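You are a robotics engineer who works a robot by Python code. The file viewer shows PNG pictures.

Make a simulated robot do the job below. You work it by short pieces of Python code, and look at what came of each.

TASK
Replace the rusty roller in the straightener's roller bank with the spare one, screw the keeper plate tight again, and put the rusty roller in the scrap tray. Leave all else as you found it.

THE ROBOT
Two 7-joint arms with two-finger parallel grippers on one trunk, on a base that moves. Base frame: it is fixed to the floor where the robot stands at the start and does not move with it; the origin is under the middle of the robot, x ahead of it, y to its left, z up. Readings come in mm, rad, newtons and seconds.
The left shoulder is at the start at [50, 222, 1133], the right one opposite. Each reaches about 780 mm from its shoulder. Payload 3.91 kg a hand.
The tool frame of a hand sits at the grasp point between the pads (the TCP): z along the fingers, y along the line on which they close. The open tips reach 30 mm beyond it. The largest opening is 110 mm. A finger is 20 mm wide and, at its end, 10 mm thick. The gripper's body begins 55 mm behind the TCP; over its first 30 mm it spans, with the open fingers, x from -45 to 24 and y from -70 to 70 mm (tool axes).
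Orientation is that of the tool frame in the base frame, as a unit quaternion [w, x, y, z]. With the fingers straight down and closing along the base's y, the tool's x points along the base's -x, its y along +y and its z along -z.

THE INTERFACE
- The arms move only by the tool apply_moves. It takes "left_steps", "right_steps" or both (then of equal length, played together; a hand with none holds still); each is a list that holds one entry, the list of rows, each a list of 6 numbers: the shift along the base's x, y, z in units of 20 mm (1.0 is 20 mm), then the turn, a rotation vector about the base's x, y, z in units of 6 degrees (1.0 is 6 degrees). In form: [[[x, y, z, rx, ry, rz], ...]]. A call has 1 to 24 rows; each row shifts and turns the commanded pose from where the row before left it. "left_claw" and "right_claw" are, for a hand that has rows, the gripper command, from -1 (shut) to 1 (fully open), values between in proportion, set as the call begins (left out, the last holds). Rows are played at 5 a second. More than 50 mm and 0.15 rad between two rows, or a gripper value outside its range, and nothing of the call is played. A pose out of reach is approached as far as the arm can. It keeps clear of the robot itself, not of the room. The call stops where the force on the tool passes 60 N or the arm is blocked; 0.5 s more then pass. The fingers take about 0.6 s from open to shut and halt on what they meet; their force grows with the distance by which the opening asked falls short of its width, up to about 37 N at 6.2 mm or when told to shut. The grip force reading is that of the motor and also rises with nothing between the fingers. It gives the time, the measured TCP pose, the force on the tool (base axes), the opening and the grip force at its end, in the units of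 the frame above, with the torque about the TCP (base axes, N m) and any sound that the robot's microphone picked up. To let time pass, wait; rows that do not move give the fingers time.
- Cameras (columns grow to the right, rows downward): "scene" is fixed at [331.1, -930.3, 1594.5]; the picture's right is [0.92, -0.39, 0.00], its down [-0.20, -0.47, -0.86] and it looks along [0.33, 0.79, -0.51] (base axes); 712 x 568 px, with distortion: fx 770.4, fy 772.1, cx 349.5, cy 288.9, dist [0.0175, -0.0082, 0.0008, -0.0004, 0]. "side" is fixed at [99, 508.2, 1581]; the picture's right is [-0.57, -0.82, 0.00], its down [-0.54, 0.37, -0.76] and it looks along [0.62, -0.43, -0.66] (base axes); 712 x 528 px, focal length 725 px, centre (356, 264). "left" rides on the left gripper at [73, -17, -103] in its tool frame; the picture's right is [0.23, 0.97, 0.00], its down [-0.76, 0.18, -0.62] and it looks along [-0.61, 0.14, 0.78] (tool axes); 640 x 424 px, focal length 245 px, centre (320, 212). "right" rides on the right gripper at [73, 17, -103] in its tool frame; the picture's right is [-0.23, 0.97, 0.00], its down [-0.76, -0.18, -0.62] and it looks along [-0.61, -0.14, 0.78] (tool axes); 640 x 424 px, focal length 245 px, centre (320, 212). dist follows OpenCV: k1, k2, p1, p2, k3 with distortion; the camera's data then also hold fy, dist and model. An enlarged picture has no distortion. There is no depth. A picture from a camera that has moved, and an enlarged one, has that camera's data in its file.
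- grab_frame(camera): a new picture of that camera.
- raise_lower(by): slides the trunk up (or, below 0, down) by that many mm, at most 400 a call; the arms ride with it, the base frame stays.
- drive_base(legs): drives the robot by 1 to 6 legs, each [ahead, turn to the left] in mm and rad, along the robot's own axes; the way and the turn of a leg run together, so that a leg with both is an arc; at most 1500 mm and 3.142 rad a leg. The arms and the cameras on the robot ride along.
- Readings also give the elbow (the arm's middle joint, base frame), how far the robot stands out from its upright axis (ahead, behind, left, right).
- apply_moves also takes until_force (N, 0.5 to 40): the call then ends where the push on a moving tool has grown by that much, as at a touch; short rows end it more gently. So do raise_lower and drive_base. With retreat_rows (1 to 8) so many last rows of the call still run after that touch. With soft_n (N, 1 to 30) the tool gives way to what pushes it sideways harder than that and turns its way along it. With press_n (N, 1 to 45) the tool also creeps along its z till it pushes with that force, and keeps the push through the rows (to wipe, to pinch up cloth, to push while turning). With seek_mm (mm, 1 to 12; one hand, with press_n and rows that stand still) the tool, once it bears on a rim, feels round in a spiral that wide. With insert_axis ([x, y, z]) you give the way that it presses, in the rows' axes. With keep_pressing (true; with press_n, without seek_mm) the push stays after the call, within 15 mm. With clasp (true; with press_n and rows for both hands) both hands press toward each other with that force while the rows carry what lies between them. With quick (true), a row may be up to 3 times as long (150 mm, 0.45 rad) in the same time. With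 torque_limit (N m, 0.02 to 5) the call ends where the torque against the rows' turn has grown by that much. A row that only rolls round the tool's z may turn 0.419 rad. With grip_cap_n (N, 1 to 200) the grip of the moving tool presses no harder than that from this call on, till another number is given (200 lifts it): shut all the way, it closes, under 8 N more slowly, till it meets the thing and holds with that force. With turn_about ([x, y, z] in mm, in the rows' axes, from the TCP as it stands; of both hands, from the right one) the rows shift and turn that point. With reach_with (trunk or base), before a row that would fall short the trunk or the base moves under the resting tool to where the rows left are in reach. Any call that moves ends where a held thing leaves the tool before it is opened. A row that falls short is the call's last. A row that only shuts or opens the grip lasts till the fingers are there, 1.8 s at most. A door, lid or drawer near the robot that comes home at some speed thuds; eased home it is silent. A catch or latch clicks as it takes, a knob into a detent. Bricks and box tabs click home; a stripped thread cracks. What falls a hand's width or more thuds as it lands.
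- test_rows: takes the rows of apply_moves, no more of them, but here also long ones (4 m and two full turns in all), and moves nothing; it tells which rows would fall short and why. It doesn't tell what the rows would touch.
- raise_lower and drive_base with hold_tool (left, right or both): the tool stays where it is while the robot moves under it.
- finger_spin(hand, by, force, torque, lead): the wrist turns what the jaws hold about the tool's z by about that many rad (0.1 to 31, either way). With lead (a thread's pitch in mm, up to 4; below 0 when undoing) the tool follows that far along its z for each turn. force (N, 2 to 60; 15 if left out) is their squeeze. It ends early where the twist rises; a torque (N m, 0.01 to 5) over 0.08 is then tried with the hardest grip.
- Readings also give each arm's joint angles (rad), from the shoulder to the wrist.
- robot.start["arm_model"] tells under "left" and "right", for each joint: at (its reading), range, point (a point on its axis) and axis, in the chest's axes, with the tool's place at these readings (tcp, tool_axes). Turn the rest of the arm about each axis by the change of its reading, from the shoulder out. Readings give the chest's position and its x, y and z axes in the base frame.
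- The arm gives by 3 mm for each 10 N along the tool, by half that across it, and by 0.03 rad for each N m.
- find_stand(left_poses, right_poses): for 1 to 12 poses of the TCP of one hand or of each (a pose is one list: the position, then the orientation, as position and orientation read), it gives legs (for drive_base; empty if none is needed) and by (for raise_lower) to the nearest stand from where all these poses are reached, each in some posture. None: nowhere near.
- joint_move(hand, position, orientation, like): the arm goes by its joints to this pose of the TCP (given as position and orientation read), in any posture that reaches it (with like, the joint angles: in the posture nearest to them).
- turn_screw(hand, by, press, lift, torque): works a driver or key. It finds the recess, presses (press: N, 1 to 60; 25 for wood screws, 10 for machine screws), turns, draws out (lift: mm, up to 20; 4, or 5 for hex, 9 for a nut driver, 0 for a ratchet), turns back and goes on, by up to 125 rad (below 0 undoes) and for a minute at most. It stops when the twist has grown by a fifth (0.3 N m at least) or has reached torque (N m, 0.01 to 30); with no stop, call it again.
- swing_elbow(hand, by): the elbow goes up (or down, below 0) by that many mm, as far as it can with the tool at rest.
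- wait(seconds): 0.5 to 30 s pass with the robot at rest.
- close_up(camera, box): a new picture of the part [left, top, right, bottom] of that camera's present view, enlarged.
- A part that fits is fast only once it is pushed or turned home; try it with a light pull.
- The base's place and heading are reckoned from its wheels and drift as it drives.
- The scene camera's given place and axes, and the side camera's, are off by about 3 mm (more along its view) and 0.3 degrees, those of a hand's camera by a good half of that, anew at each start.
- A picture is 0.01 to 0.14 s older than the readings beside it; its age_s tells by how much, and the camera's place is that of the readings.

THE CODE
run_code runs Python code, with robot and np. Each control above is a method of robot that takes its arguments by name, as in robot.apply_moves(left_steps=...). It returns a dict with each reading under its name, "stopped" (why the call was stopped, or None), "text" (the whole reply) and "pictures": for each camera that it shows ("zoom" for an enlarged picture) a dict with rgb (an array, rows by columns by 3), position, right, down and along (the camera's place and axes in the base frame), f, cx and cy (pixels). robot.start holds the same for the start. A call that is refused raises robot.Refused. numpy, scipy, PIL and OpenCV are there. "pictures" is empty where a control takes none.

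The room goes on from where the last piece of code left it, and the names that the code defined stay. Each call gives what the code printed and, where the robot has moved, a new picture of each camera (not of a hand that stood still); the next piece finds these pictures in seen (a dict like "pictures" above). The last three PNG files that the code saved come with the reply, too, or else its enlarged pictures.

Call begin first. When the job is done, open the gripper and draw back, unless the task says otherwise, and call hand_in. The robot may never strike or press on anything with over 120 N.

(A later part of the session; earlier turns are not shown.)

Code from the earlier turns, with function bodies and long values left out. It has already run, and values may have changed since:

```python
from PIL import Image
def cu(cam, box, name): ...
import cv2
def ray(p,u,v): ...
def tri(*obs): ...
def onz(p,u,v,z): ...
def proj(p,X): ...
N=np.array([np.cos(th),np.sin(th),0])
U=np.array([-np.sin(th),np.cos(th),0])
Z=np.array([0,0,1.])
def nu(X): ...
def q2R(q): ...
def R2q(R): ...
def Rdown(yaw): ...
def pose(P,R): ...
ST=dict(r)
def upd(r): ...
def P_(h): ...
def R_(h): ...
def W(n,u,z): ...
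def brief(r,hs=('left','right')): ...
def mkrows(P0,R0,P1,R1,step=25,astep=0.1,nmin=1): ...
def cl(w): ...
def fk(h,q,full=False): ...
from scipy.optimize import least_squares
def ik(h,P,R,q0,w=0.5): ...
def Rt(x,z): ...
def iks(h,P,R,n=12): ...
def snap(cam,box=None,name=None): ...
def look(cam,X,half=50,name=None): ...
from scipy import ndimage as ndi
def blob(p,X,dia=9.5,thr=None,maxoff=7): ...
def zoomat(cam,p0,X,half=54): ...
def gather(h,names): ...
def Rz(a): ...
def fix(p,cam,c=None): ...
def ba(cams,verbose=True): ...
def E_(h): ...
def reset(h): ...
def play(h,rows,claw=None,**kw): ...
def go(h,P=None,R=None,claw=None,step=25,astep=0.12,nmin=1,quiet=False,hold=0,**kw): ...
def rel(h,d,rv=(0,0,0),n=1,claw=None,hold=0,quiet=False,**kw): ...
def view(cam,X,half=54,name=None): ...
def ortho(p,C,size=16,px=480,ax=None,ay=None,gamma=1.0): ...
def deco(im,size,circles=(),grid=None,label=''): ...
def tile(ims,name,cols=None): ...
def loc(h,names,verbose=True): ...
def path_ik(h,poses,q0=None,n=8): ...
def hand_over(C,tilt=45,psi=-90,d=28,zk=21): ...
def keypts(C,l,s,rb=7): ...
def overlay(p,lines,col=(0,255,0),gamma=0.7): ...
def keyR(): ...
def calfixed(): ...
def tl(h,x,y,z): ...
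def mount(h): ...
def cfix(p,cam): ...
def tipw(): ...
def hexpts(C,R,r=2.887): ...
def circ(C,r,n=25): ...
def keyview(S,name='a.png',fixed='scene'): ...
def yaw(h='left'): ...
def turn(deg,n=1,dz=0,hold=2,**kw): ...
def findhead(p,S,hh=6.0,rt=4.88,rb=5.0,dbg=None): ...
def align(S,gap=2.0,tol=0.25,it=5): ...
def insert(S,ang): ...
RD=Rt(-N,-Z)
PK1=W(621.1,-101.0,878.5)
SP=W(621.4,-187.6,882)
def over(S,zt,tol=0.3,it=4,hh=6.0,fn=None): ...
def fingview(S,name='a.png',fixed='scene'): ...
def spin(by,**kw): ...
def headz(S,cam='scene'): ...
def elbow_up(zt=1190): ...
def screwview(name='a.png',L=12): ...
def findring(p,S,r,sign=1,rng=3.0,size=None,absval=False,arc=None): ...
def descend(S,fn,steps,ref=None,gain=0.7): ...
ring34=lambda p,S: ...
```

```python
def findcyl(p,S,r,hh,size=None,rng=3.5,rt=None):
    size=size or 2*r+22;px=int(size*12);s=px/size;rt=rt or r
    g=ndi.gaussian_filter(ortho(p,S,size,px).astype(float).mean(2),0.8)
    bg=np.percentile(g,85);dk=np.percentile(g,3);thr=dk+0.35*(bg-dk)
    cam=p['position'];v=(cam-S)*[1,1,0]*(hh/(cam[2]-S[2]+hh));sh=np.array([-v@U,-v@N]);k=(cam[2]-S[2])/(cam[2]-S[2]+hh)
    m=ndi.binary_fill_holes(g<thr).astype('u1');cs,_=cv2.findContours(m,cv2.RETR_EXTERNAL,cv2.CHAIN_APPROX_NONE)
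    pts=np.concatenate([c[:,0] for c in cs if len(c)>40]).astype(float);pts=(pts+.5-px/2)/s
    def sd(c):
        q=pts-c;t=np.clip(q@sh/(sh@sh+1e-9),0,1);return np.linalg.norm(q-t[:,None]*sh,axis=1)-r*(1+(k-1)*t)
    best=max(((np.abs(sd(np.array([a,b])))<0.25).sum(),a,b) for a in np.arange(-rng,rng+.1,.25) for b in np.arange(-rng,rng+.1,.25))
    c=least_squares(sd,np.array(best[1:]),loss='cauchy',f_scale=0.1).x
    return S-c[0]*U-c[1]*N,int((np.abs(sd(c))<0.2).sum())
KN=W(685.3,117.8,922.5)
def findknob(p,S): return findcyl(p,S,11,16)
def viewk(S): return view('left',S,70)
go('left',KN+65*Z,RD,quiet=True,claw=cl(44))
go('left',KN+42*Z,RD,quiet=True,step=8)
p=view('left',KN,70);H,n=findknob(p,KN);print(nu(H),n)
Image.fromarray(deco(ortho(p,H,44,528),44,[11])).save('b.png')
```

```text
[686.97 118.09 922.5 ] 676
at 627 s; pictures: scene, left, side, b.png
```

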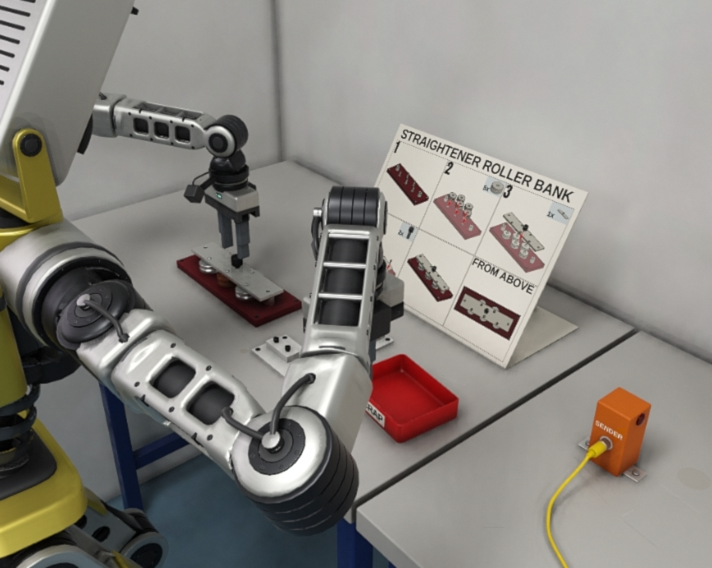

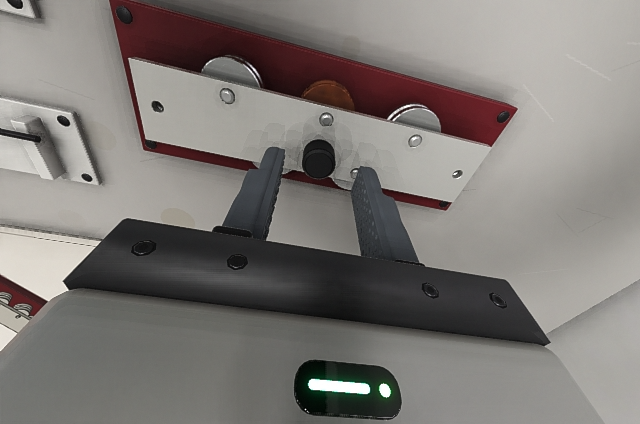

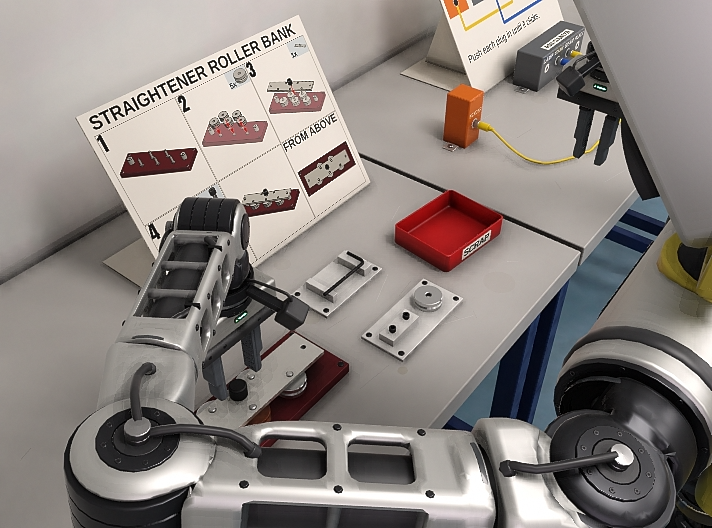

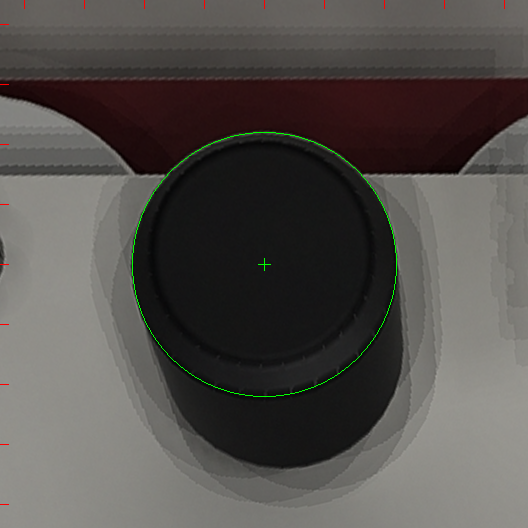

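```python
KN=W(686.4,118.0,922.5)
go('left',KN*[1,1,0]+942*Z,RD,quiet=True,step=6,until_force=4)
go('left',KN*[1,1,0]+934.5*Z,RD,step=3,until_force=4)
rel('left',[0,0,0],claw=cl(26),hold=2,quiet=True)
r=rel('left',[0,0,0],claw=-1,hold=4)
SEAT=dict(P=E_('left'),R=R_('left'))
BOLT={'FL':W(639.2,249.6,875.3),'FR':W(639.2,-13.5,875.3)}
PINS={'L':W(664.1,181.6,900),'M':W(664.1,117.5,900),'R':W(664.1,53.5,900)}
ims=[]
for k,X in list(PINS.items())+list(BOLT.items()):
    try:
        p=view('left',X);ims.append(deco(ortho(p,X,20,300,gamma=0.7),20,[4.9],label=k))
    except Exception as e: print(k,e)
tile(ims,'a.png',3)
r=rel('left',[0,0,4],n=8,until_force=12,hold=2)
```

```text
t=629.7 stopped=None
 left nu=[686.37 118.29 934.1 ] F=[-0.25 -0.13 -0.2 ] T=[-0.02  0.02 -0.01] w=43.8 g=0.0 q=[ 1.71  0.76 -1.79  1.77  1.64 -1.43  0.98]
 >> left joints allow a turn about the tool's z of: [3.84, -2.094]
  est [686.39 118.07 934.41] rot err [ 0.32 -0.16  0.11]
t=632.0 stopped=None
 left nu=[686.23 117.81 934.1 ] F=[ 1.83 -1.91  0.2 ] T=[ 0.02 -0.03 -0.04] w=21.0 g=36.8 q=[ 1.71  0.76 -1.79  1.77  1.64 -1.43  0.98]
 >> left joints allow a turn about the tool's z of: [3.84, -2.094]
  est [686.39 118.07 934.41]
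t=634.2 stopped=None
 left nu=[686.93 117.71 938.7 ] F=[ 2.66 -2.26 -2.3 ] T=[-0.05 -0.07 -0.03] w=21.0 g=37.1 q=[ 1.72  0.77 -1.79  1.77  1.64 -1.44  0.98]
 >> left joints allow a turn about the tool's z of: [3.84, -2.094]
  est [686.55 117.96 938.57]
at 634 s; pictures: scene, left, side, a.png
```

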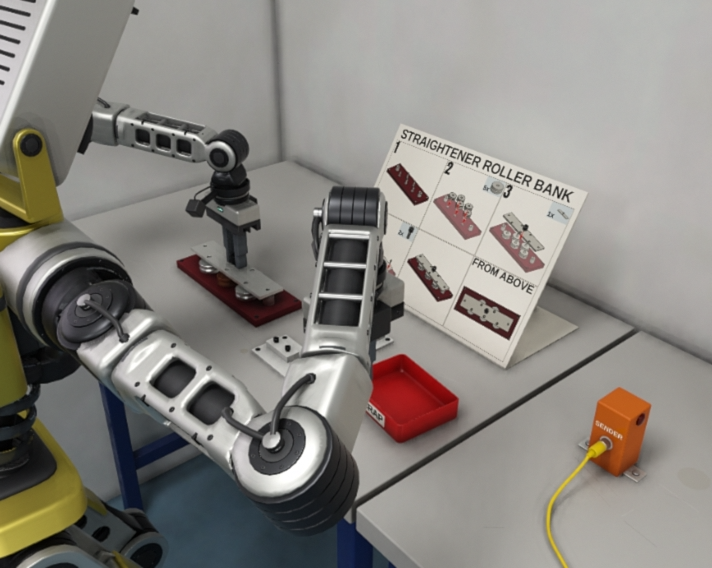

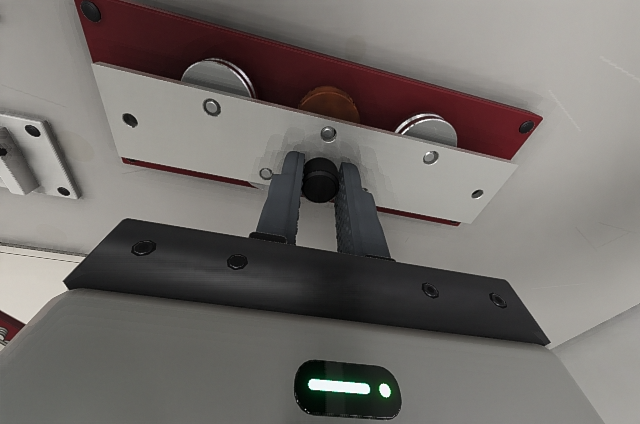

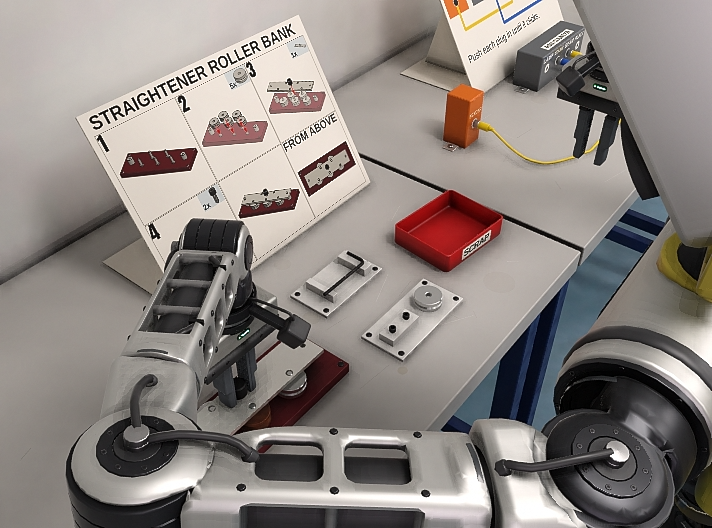

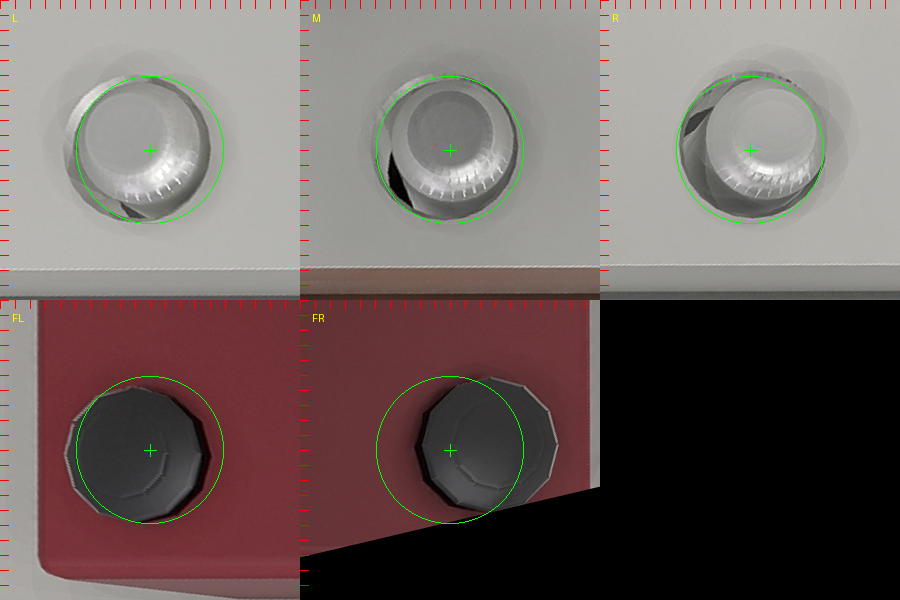

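```python
r=rel('left',W(0.4,-0.35,2),n=3,until_force=8,hold=2)
r=rel('left',[0,0,10],n=10,until_force=8,hold=2)
r=rel('left',[0,0,25],n=5,hold=2)
sv=view('scene',W(681,117,905),75,'a.png')
```

```text
t=635.4 stopped=None
 left nu=[685.63 117.89 940.7 ] F=[ 0.76 -0.96 -2.3 ] T=[-0.02 -0.04 -0.02] w=21.0 g=36.5 q=[ 1.72  0.76 -1.79  1.77  1.65 -1.44  0.97]
 >> left joints allow a turn about the tool's z of: [3.84, -2.094]
  est [686.71 117.66 940.6 ]
t=638.0 stopped=None
 left nu=[686.6  116.97 950.5 ] F=[-0.67 -0.84 -2.5 ] T=[ 0.02 -0.01  0.01] w=21.0 g=37.1 q=[ 1.77  0.76 -1.81  1.77  1.69 -1.45  0.97]
 >> left joints allow a turn about the tool's z of: [3.84, -2.269]
  est [686.69 117.53 950.58]
t=639.5 stopped=None
 left nu=[686.92 118.02 977.6 ] F=[ 0.22  0.04 -1.5 ] T=[0.03 0.02 0.  ] w=21.0 g=37.1 q=[ 1.81  0.76 -1.77  1.76  1.73 -1.51  0.96]
 >> left joints allow a turn about the tool's z of: [3.84, -2.094]
  est [686.74 117.63 976.  ]
at 640 s; pictures: scene, left, side, a.png
```

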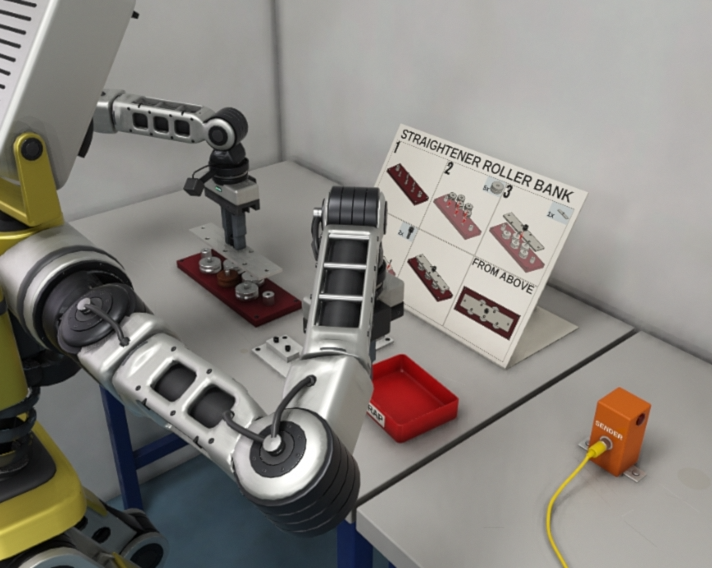

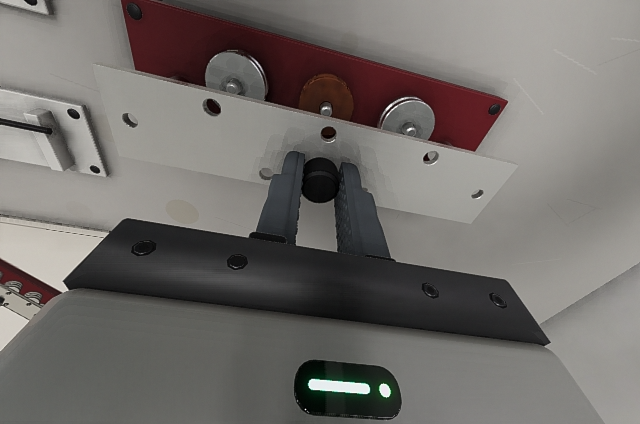

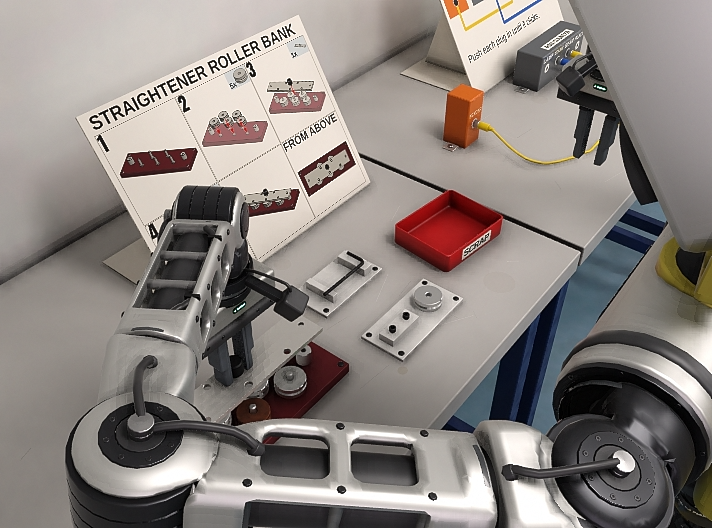

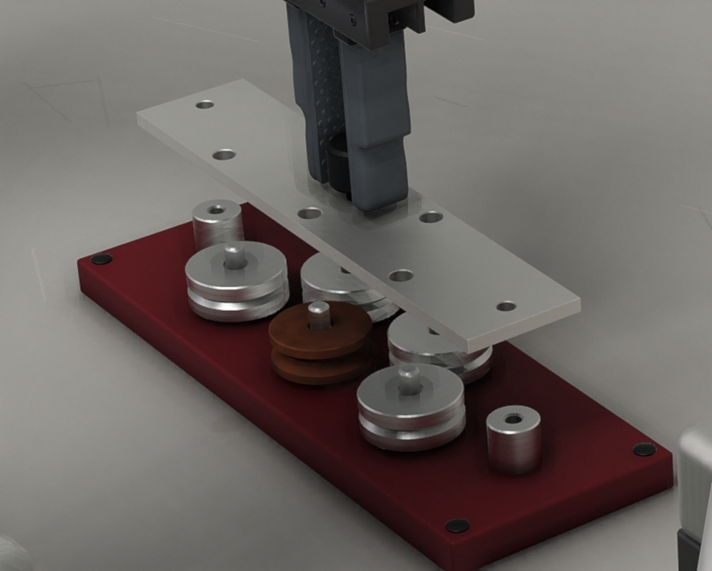

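```python
RP=SEAT['R']
go('left',W(582,117.6,976),RP,quiet=True,step=15)
go('left',W(582,117.6,910),RP,quiet=True,step=10,until_force=6)
r=rel('left',[0,0,-14],n=18,until_force=3.5)
PLATE_AT=dict(P=E_('left'),R=R_('left'))
print(nu(E_('left')))
if E_('left')[2]<903:
    pg=view('left',tl('left',10,0,30),70)
    rel('left',[0,0,0],claw=cl(30),hold=3,quiet=True)
    rel('left',[0,0,0],claw=cl(44),hold=2,quiet=True)
    rel('left',[0,0,35],n=6,quiet=True)
    rel('left',[0,0,40],n=2,quiet=True)
go('left',W(690,117.6,965),RD,quiet=True,claw=cl(80))
RM=W(664.2,117.7,892)
p=view('left',RM,130)
Image.fromarray(deco(ortho(p,RM,100,600,gamma=0.7),100,[4,20])).save('a.png')
```

```text
t=641.6 stopped=stopped in row 7 (left hand): the held thing left the tool; the commanded pose is now the measured one
 left nu=[583.5  116.76 976.4 ] F=[-0.16  0.15  0.1 ] T=[-0.   -0.01 -0.01] w=0.0 g=28.7 q=[ 1.84  0.95 -1.76  2.2   1.71 -1.51  1.22]
 >> left joints allow a turn about the tool's z of: [4.189, -1.745]
 >> stopped in row 7 (left hand): the held thing left the tool; the commanded pose is now the measured one
  est [583.5  116.76 976.4 ] rot err [0.03 0.23 0.  ]
Traceback (most recent call last):
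  File "code59", line 3, in <module>
    go('left',W(582,117.6,976),RP,quiet=True,step=15)
    ~~^^^^^^^^^^^^^^^^^^^^^^^^^^^^^^^^^^^^^^^^^^^^^^^
  File "code15", line 24, in go
    if r['bad'] and 'until_force' not in kw and 'torque_limit' not in kw: raise RuntimeError('move fell short')
                                                                          ^^^^^^^^^^^^^^^^^^^^^^^^^^^^^^^^^^^^^
RuntimeError: move fell short
at 642 s; pictures: scene, left, side
```

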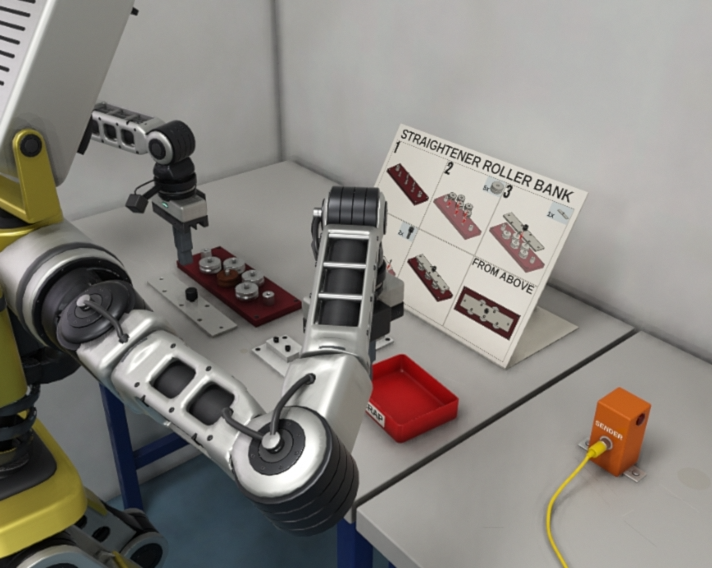

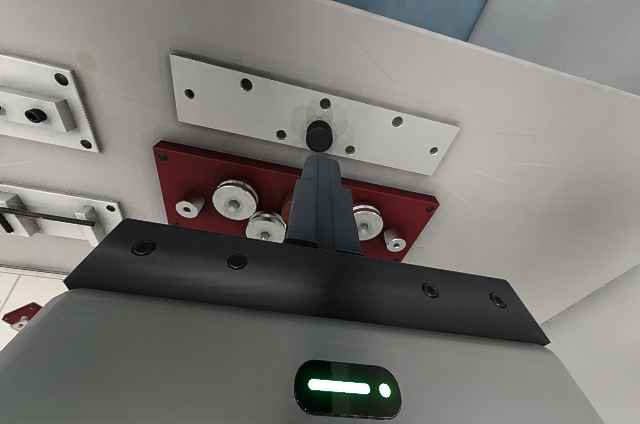

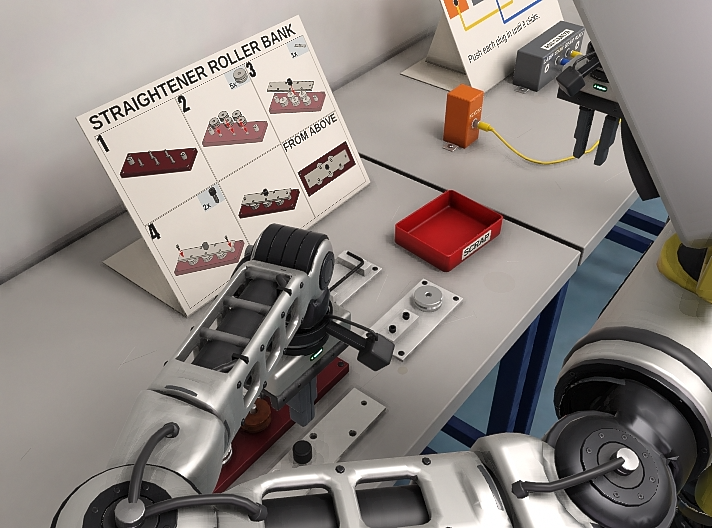

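```python
print(ST['text'])
rel('left',[0,0,0],claw=cl(90),hold=3,quiet=True)
go('left',W(640,130,1000),RD,quiet=True)
pf=cfix(snap('left'),'left')
tile([deco(ortho(pf,W(620,117,866),300,900),300,grid=20)],'a.png')
sv=view('scene',W(640,117,880),90,'b.png')
```

```text
time_s: 641.6
left_position: [525.4, 279.4, 976.4]
left_orientation: [0.001, -0.146, 0.989, 0.004]
left_ft_force: [-0.2, 0.1, 0.1]
left_ft_torque: [0.0, -0.01, -0.01]
left_width: 0.0
left_grasp_force: 28.7
left_joint angles: [1.836, 0.946, -1.756, 2.201, 1.709, -1.51, 1.223]
left_elbow: [338.3, 497.2, 1182.0]
right_position: [620.6, -254.4, 1060.0]
right_orientation: [0.001, 0.597, 0.802, -0.001]
right_ft_force: [0.3, 0.1, 0.1]
right_ft_torque: [0.03, -0.03, -0.01]
right_width: 20.4
right_grasp_force: 0.0
right_joint angles: [2.026, 1.566, -1.559, 2.267, -1.257, 1.923, -0.794]
right_elbow: [476.2, -475.1, 1145.8]
left joints allow a turn about the tool's z of: [4.189, -1.745]
trunk travel left (down, up): [-378.0, 105.0]
robot x, y, heading: [250.8, -3.5, 0.308]
stands out: [393.0, 293.0, 515.0, 582.0]
chest position: [250.7, -6.2, 1135.5]
chest axes: [[0.9531, 0.3025, 0.0], [-0.3025, 0.9531, 0.0], [0.0, 0.0, 1.0]]
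stopped in row 7 (left hand): the held thing left the tool; the commanded pose is now the measured one
at 644 s; pictures: scene, left, side, a.png, b.png
```

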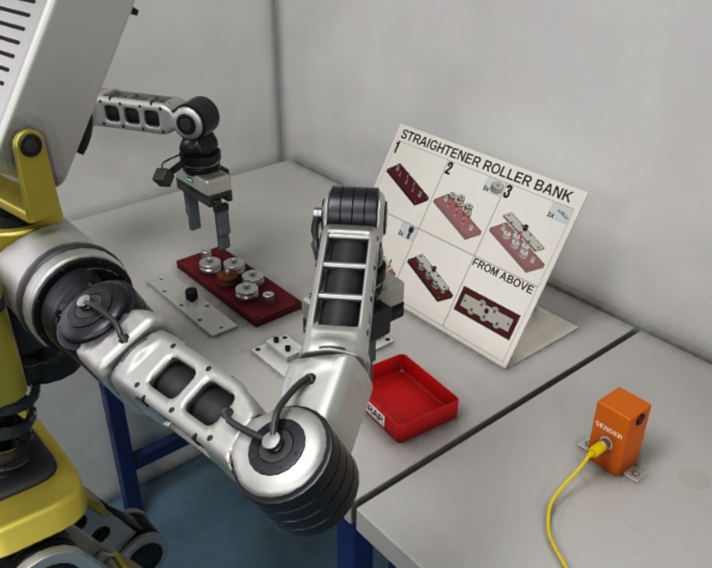

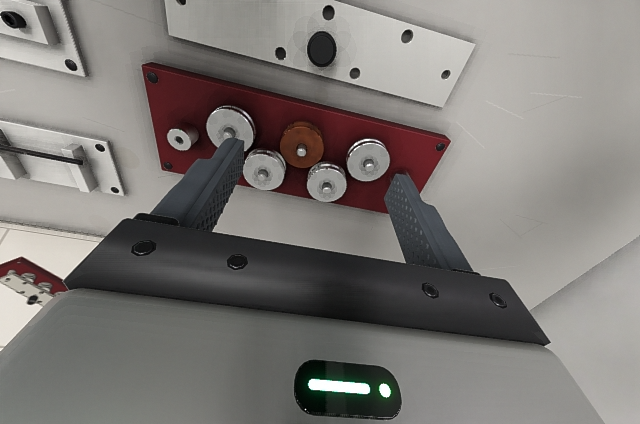

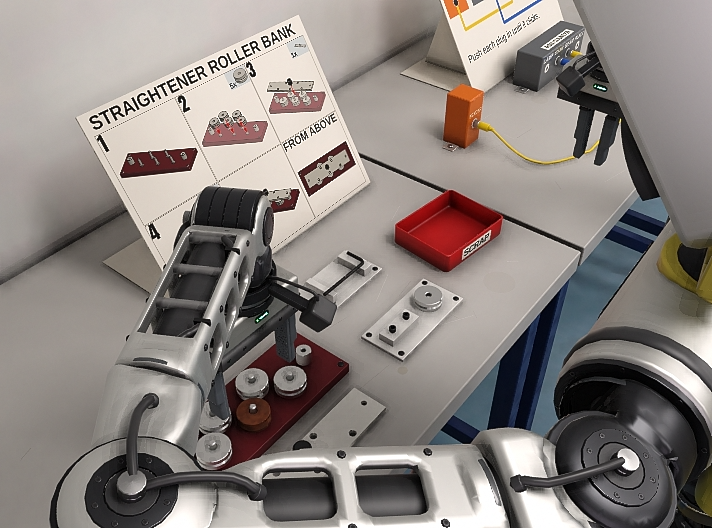

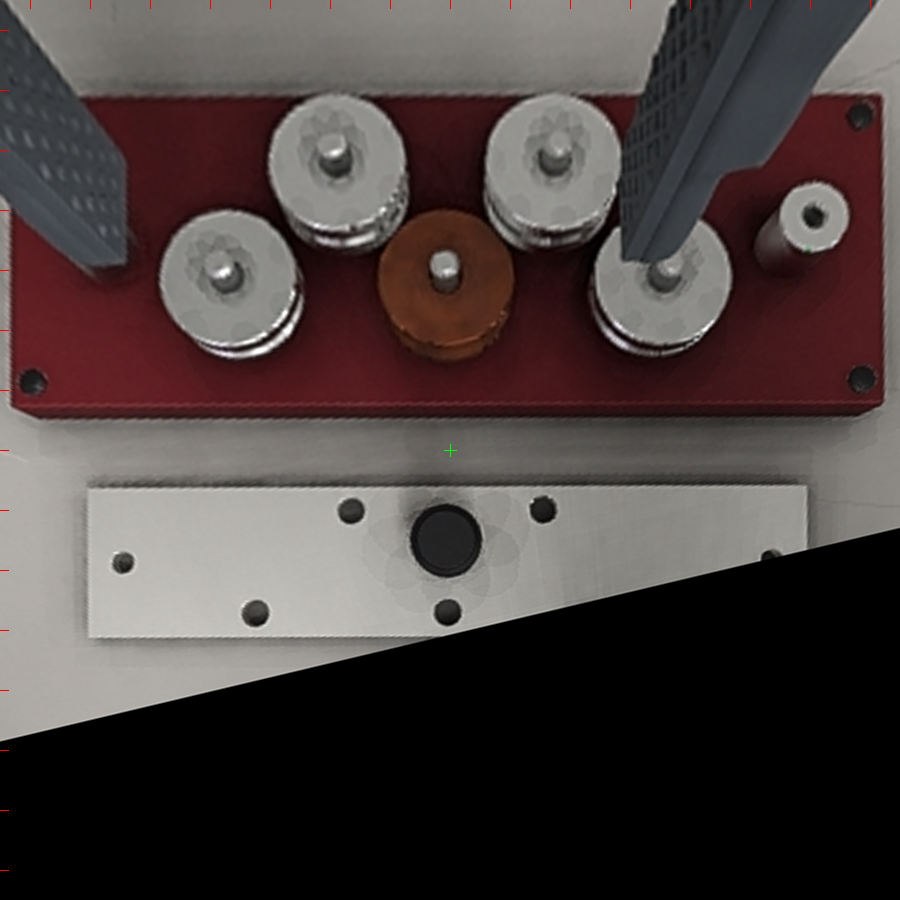

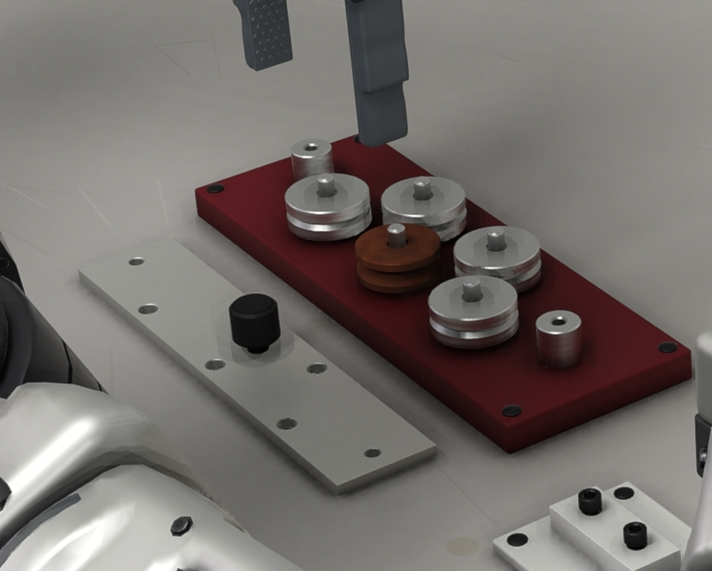

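```python
RM=W(664.2,117.7,891.5)
go('left',RM*[1,1,0]+950*Z,RD,quiet=True,claw=cl(49))
go('left',RM*[1,1,0]+936*Z,RD,quiet=True,step=5)
p=view('left',RM,75)
H,n=findring(p,RM,19.5,absval=True);print(nu(H),n)
q=view('scene',RM,40)
v=(q['position']-RM)*[1,1,0];v/=np.linalg.norm(v)
tile([deco(ortho(p,RM,56,560,gamma=0.6),56,[4,20]),deco(ortho(q,RM,56,560,ax=np.cross(Z,v),ay=-Z,gamma=0.6),56)],'a.png')
```

```text
[666.88 118.02 891.5 ] 0.3
at 646 s; pictures: scene, left, side, a.png
```

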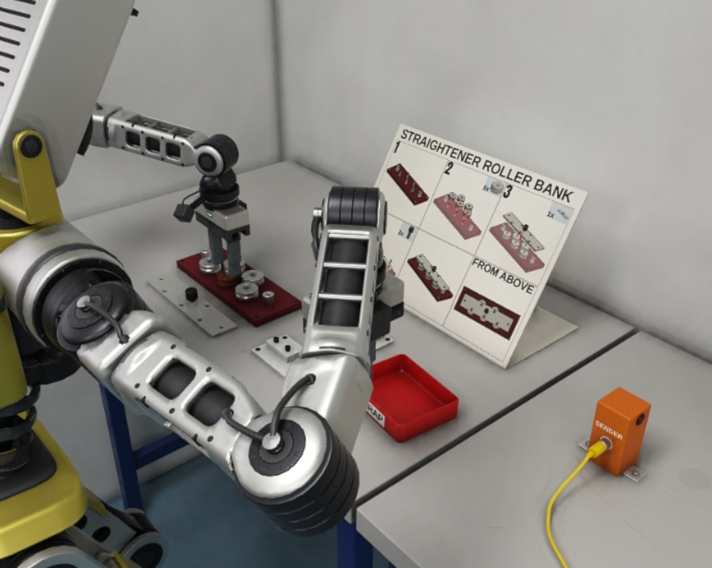

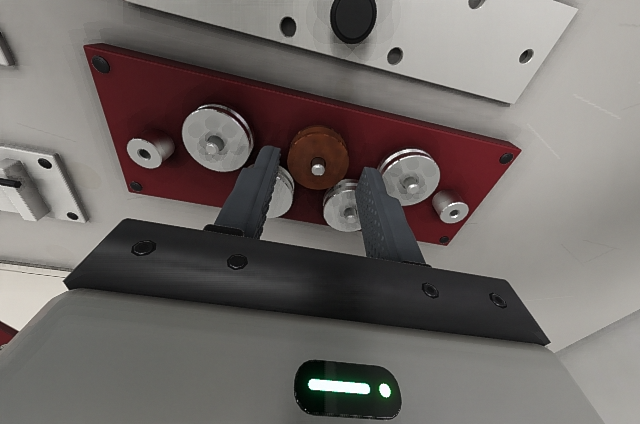

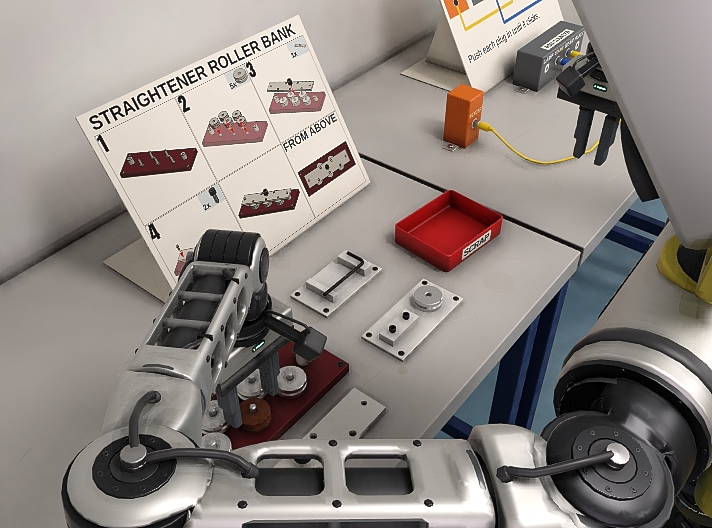

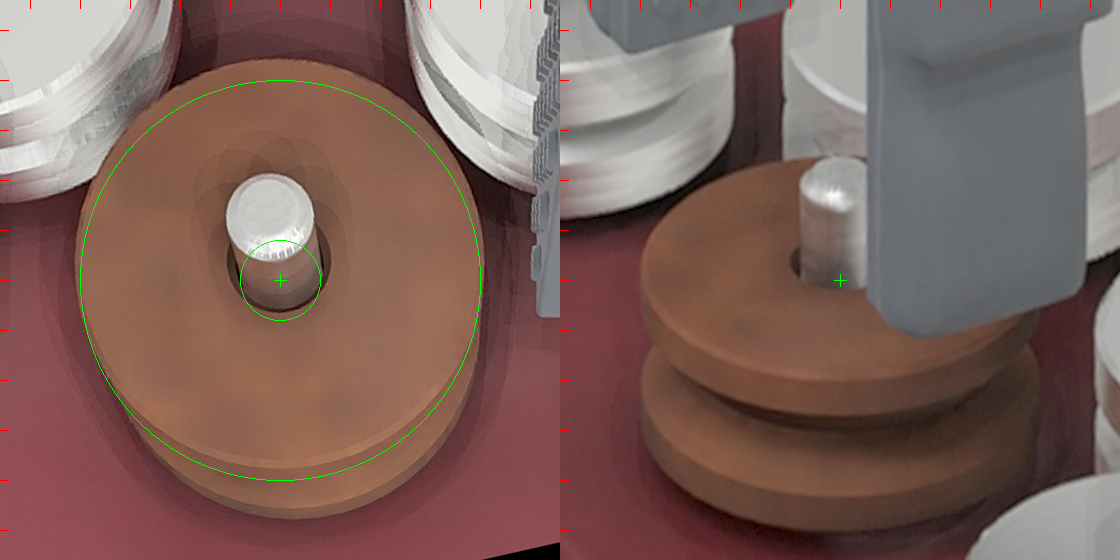

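```python
r=go('left',W(664.3,117.8,907.5),RD,step=3,until_force=4)
if not r['stopped']:
    rel('left',[0,0,0],claw=cl(44),hold=1,quiet=True)
    r=rel('left',[0,0,0],claw=-1,hold=4)
    ROLL=dict(P=E_('left'),R=R_('left'))
    pr=view('left',RM,75,'a.png')
    r=rel('left',[0,0,8],n=8,until_force=10,hold=2)
    if not r['stopped']: r=rel('left',[0,0,26],n=13,until_force=8,hold=2)
    sv=view('scene',RM+15*Z,45,'b.png')
```

```text
t=648.6 stopped=None
 left nu=[664.55 117.94 906.4 ] F=[ 0.35 -0.21 -0.4 ] T=[-0.01 -0.01  0.02] w=49.0 g=0.0 q=[ 1.67  0.8  -1.82  1.86  1.58 -1.38  1.03]
 >> left joints allow a turn about the tool's z of: [4.014, -1.92]
  est [664.36 117.83 907.24] rot err [0.24 0.08 0.11]
t=650.8 stopped=None
 left nu=[664.53 117.84 906.7 ] F=[-0.36 -0.52  0.  ] T=[-0.05 -0.06  0.  ] w=39.2 g=37.7 q=[ 1.67  0.8  -1.81  1.86  1.58 -1.39  1.03]
 >> left joints allow a turn about the tool's z of: [4.014, -1.92]
  est [664.36 117.83 907.24]
t=653.0 stopped=None
 left nu=[663.3  116.54 915.2 ] F=[-0.4  -1.34 -2.4 ] T=[ 0.   -0.02  0.01] w=39.2 g=37.2 q=[ 1.68  0.8  -1.8   1.86  1.59 -1.4   1.03]
 >> left joints allow a turn about the tool's z of: [4.014, -1.92]
  est [664.22 117.54 915.13]
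t=656.2 stopped=None
 left nu=[663.4  118.28 939.5 ] F=[ 0.2  -0.37 -1.5 ] T=[ 0.03 -0.01 -0.03] w=39.2 g=36.6 q=[ 1.73  0.81 -1.79  1.87  1.65 -1.44  1.03]
 >> left joints allow a turn about the tool's z of: [4.014, -1.92]
  est [664.05 117.7  940.78]
at 656 s; pictures: scene, left, side, a.png, b.png
```

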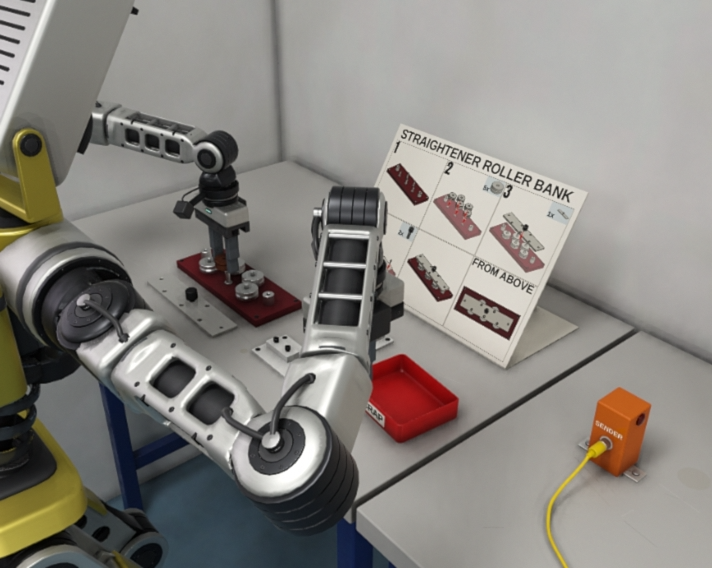

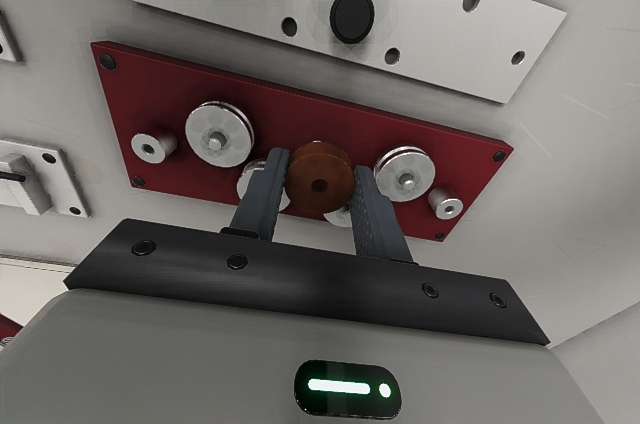

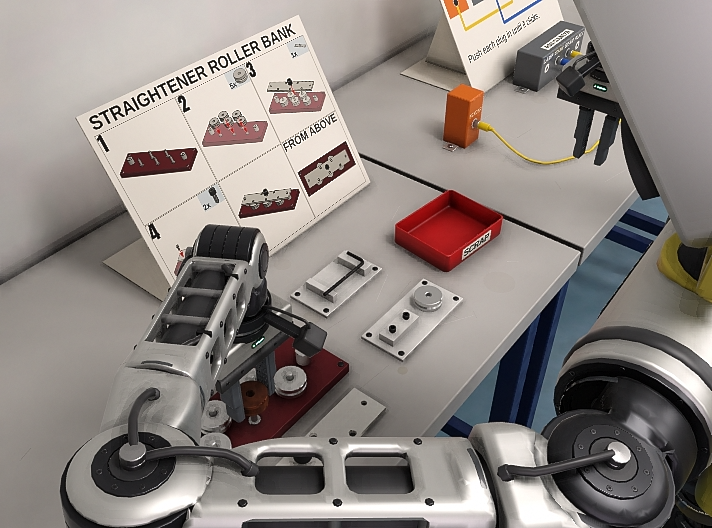

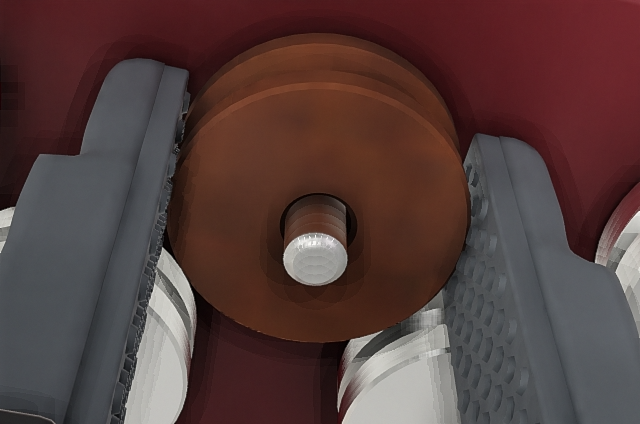

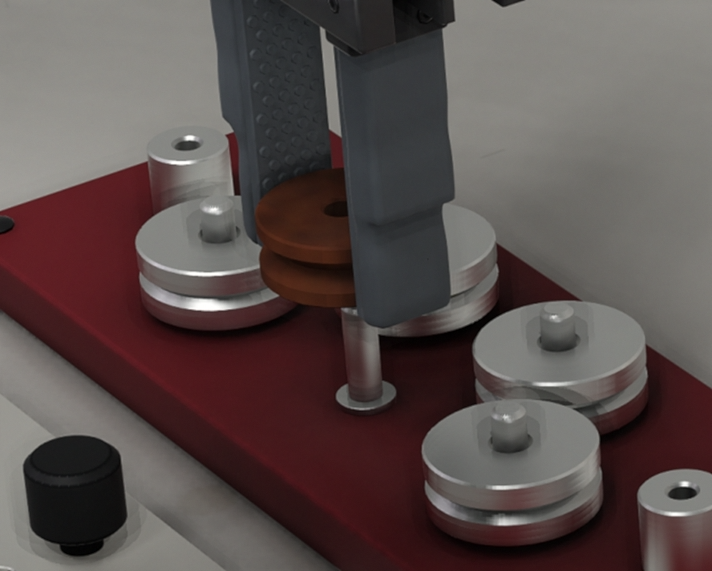

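```python
go('left',W(664,117.8,946),RD,quiet=True,step=5)
go('left',W(688,-125,946),RD,quiet=True,step=12)
go('left',W(688,-125,898),RD,quiet=True,step=8,until_force=6)
r=rel('left',[0,0,-12],n=14,until_force=3.5)
RUSTY=E_('left')
if E_('left')[2]<893:
    rel('left',[0,0,0.5],claw=cl(52),hold=3,quiet=True)
    rel('left',[0,0,40],n=6,quiet=True)
    p=view('left',RUSTY*[1,1,0]+876*Z,75)
    Image.fromarray(deco(ortho(p,RUSTY*[1,1,0]+876*Z,56,560,gamma=0.6),56,[4,20])).save('a.png')
    go('left',W(660,-60,1000),RD,quiet=True)
    go('left',W(620,200,1020),RD,quiet=True)
```

```text
t=666.9 stopped=stopped in row 12 (left hand): the force on the tool changed by as much as was asked; the commanded pose now lies on the row's line, as far along as the tool got
 left nu=[ 687.9  -124.58  889.7 ] F=[0.01 0.73 0.4 ] T=[-0.05 -0.03 -0.03] w=39.2 g=36.7 q=[ 1.59  0.02 -1.78  1.3   1.65 -1.37  1.26]
 >> left joints allow a turn about the tool's z of: [4.189, -1.745]
 >> stopped in row 12 (left hand): the force on the tool changed by as much as was asked; the commanded pose now lies on the row's line, as far along as the tool got
  est [ 687.9  -124.58  889.7 ]
at 673 s; pictures: scene, left, side, a.png
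```

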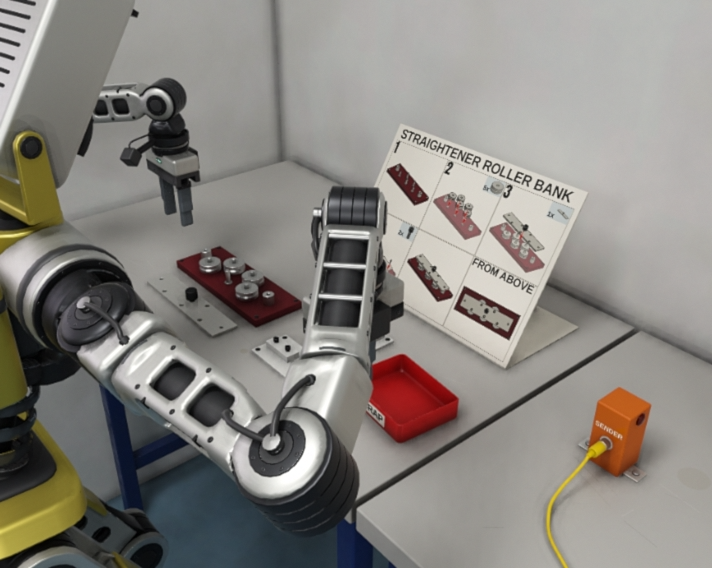

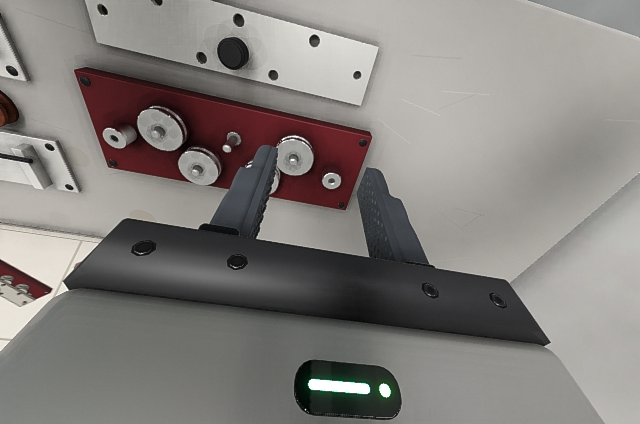

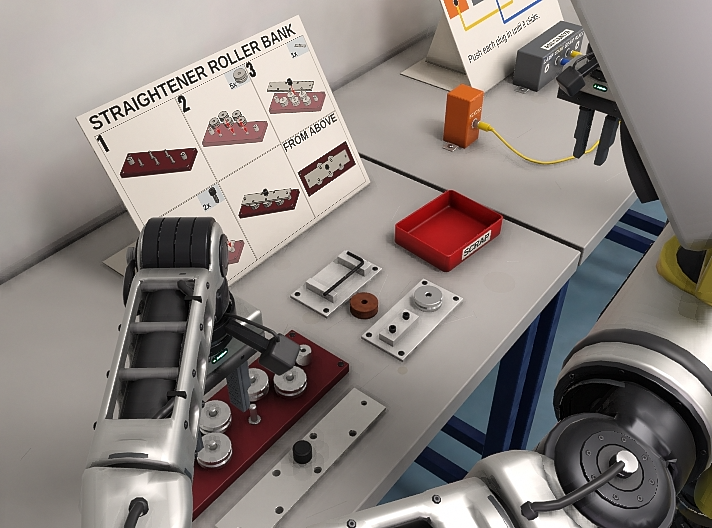

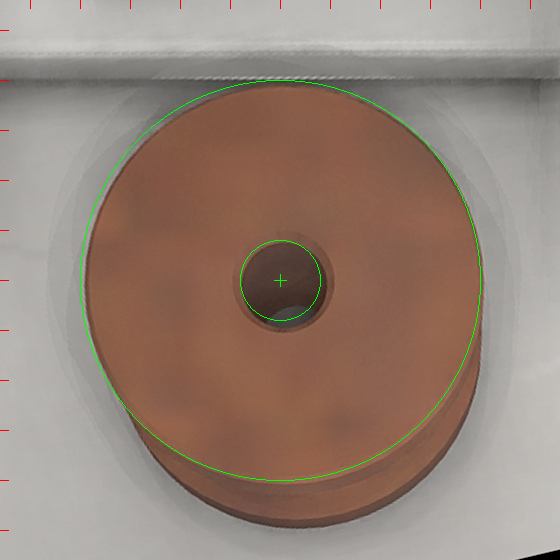

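```python
go('left',W(640,-60,990),RD,quiet=True,claw=cl(49))
go('left',SP+60*Z,RD,quiet=True)
go('left',SP+40*Z,RD,quiet=True,step=6)
p=view('left',SP,75)
H,n=findring(p,SP,5.1,absval=True);print(nu(H),n)
H2,n=findring(p,SP,19.8,absval=True);print(nu(H2),n,nu(E_('left')))
Image.fromarray(deco(ortho(p,H,56,560,gamma=0.8),56,[5.1,20])).save('a.png')
```

```text
[ 622.28 -187.56  882.  ] 0.86
[ 621.8  -187.52  882.  ] 0.55 [ 621.79 -187.74  921.24]
at 679 s; pictures: scene, left, side, a.png
```

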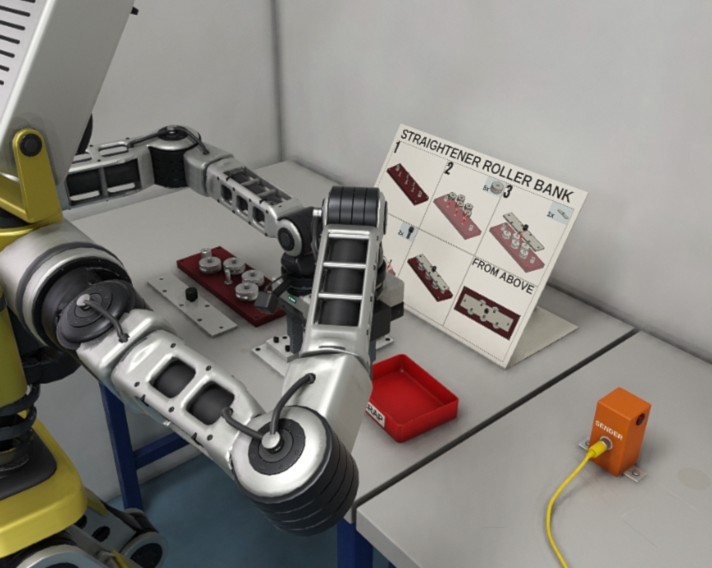

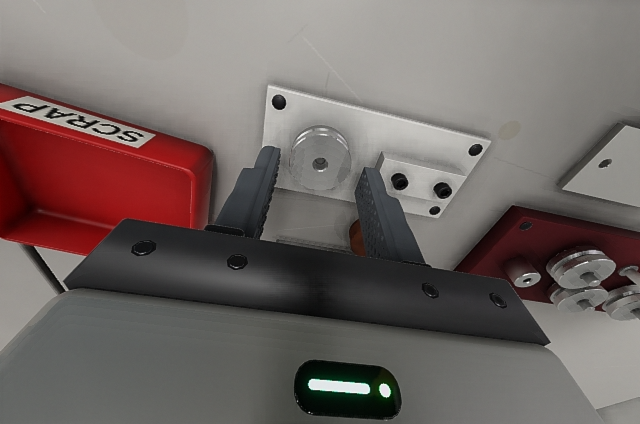

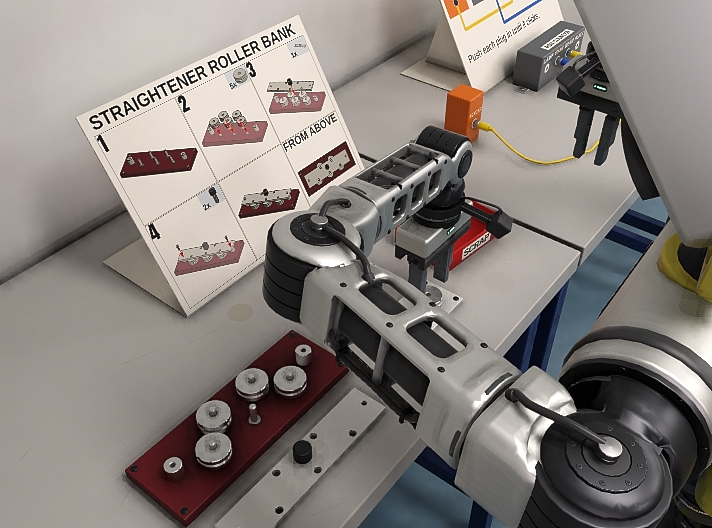

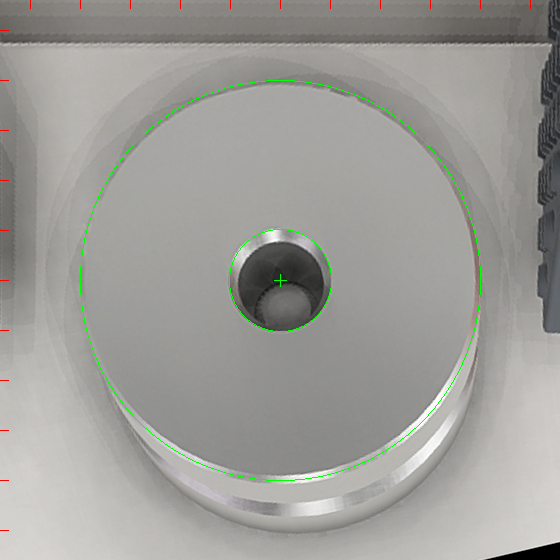

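```python
r=go('left',W(622.1,-187.6,897),RD,step=3,until_force=4)
if not r['stopped'] or E_('left')[2]<899:
    rel('left',[0,0,0],claw=cl(44),hold=1,quiet=True)
    r=rel('left',[0,0,0],claw=-1,hold=4)
    zg=882-E_('left')[2]
    r=rel('left',[0,0,8],n=6,until_force=10,hold=2)
    if not r['stopped']: r=rel('left',[0,0,22],n=8,until_force=8,hold=2)
    Ct=tl('left',0,0,-zg);p=view('left',Ct,75)
    H,n=findring(p,Ct,5.1,absval=True);RT=R_('left').T@(H-E_('left'));print('bore top in tool',RT,n)
    Image.fromarray(deco(ortho(p,H,56,560,gamma=0.8),56,[5.1,20])).save('a.png')
```

```text
t=681.1 stopped=None
 left nu=[ 622.02 -188.66  897.5 ] F=[ 0.65 -0.61 -1.1 ] T=[-0.03  0.02  0.01] w=48.9 g=0.0 q=[ 1.58 -0.13 -1.75  1.38  1.61 -1.39  1.48]
 >> left joints allow a turn about the tool's z of: [4.363, -1.571]
  est [ 622.08 -187.86  897.12] rot err [-0.02 -0.11 -0.36]
t=683.2 stopped=None
 left nu=[ 622.05 -188.56  897.4 ] F=[ 0.33 -0.31 -0.5 ] T=[-0.01  0.01  0.  ] w=38.9 g=36.5 q=[ 1.58 -0.13 -1.75  1.38  1.61 -1.39  1.48]
 >> left joints allow a turn about the tool's z of: [4.363, -1.571]
  est [ 622.08 -187.86  897.12]
t=685.0 stopped=None
 left nu=[ 620.87 -188.31  902.8 ] F=[-0.43 -0.39 -1.7 ] T=[0.01 0.01 0.  ] w=38.9 g=37.0 q=[ 1.59 -0.13 -1.74  1.39  1.62 -1.41  1.48]
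 >> left joints allow a turn about the tool's z of: [4.363, -1.571]
  est [ 621.81 -187.97  904.59]
t=687.2 stopped=None
 left nu=[ 622.46 -187.54  927.5 ] F=[-0.31  0.72 -1.3 ] T=[-0.   -0.01  0.01] w=38.9 g=36.0 q=[ 1.64 -0.12 -1.71  1.39  1.66 -1.43  1.48]
 >> left joints allow a turn about the tool's z of: [4.363, -1.571]
  est [ 621.96 -187.87  926.8 ]
bore top in tool [-0.28 -0.22 15.09] 0.63
at 687 s; pictures: scene, left, side, a.png
```

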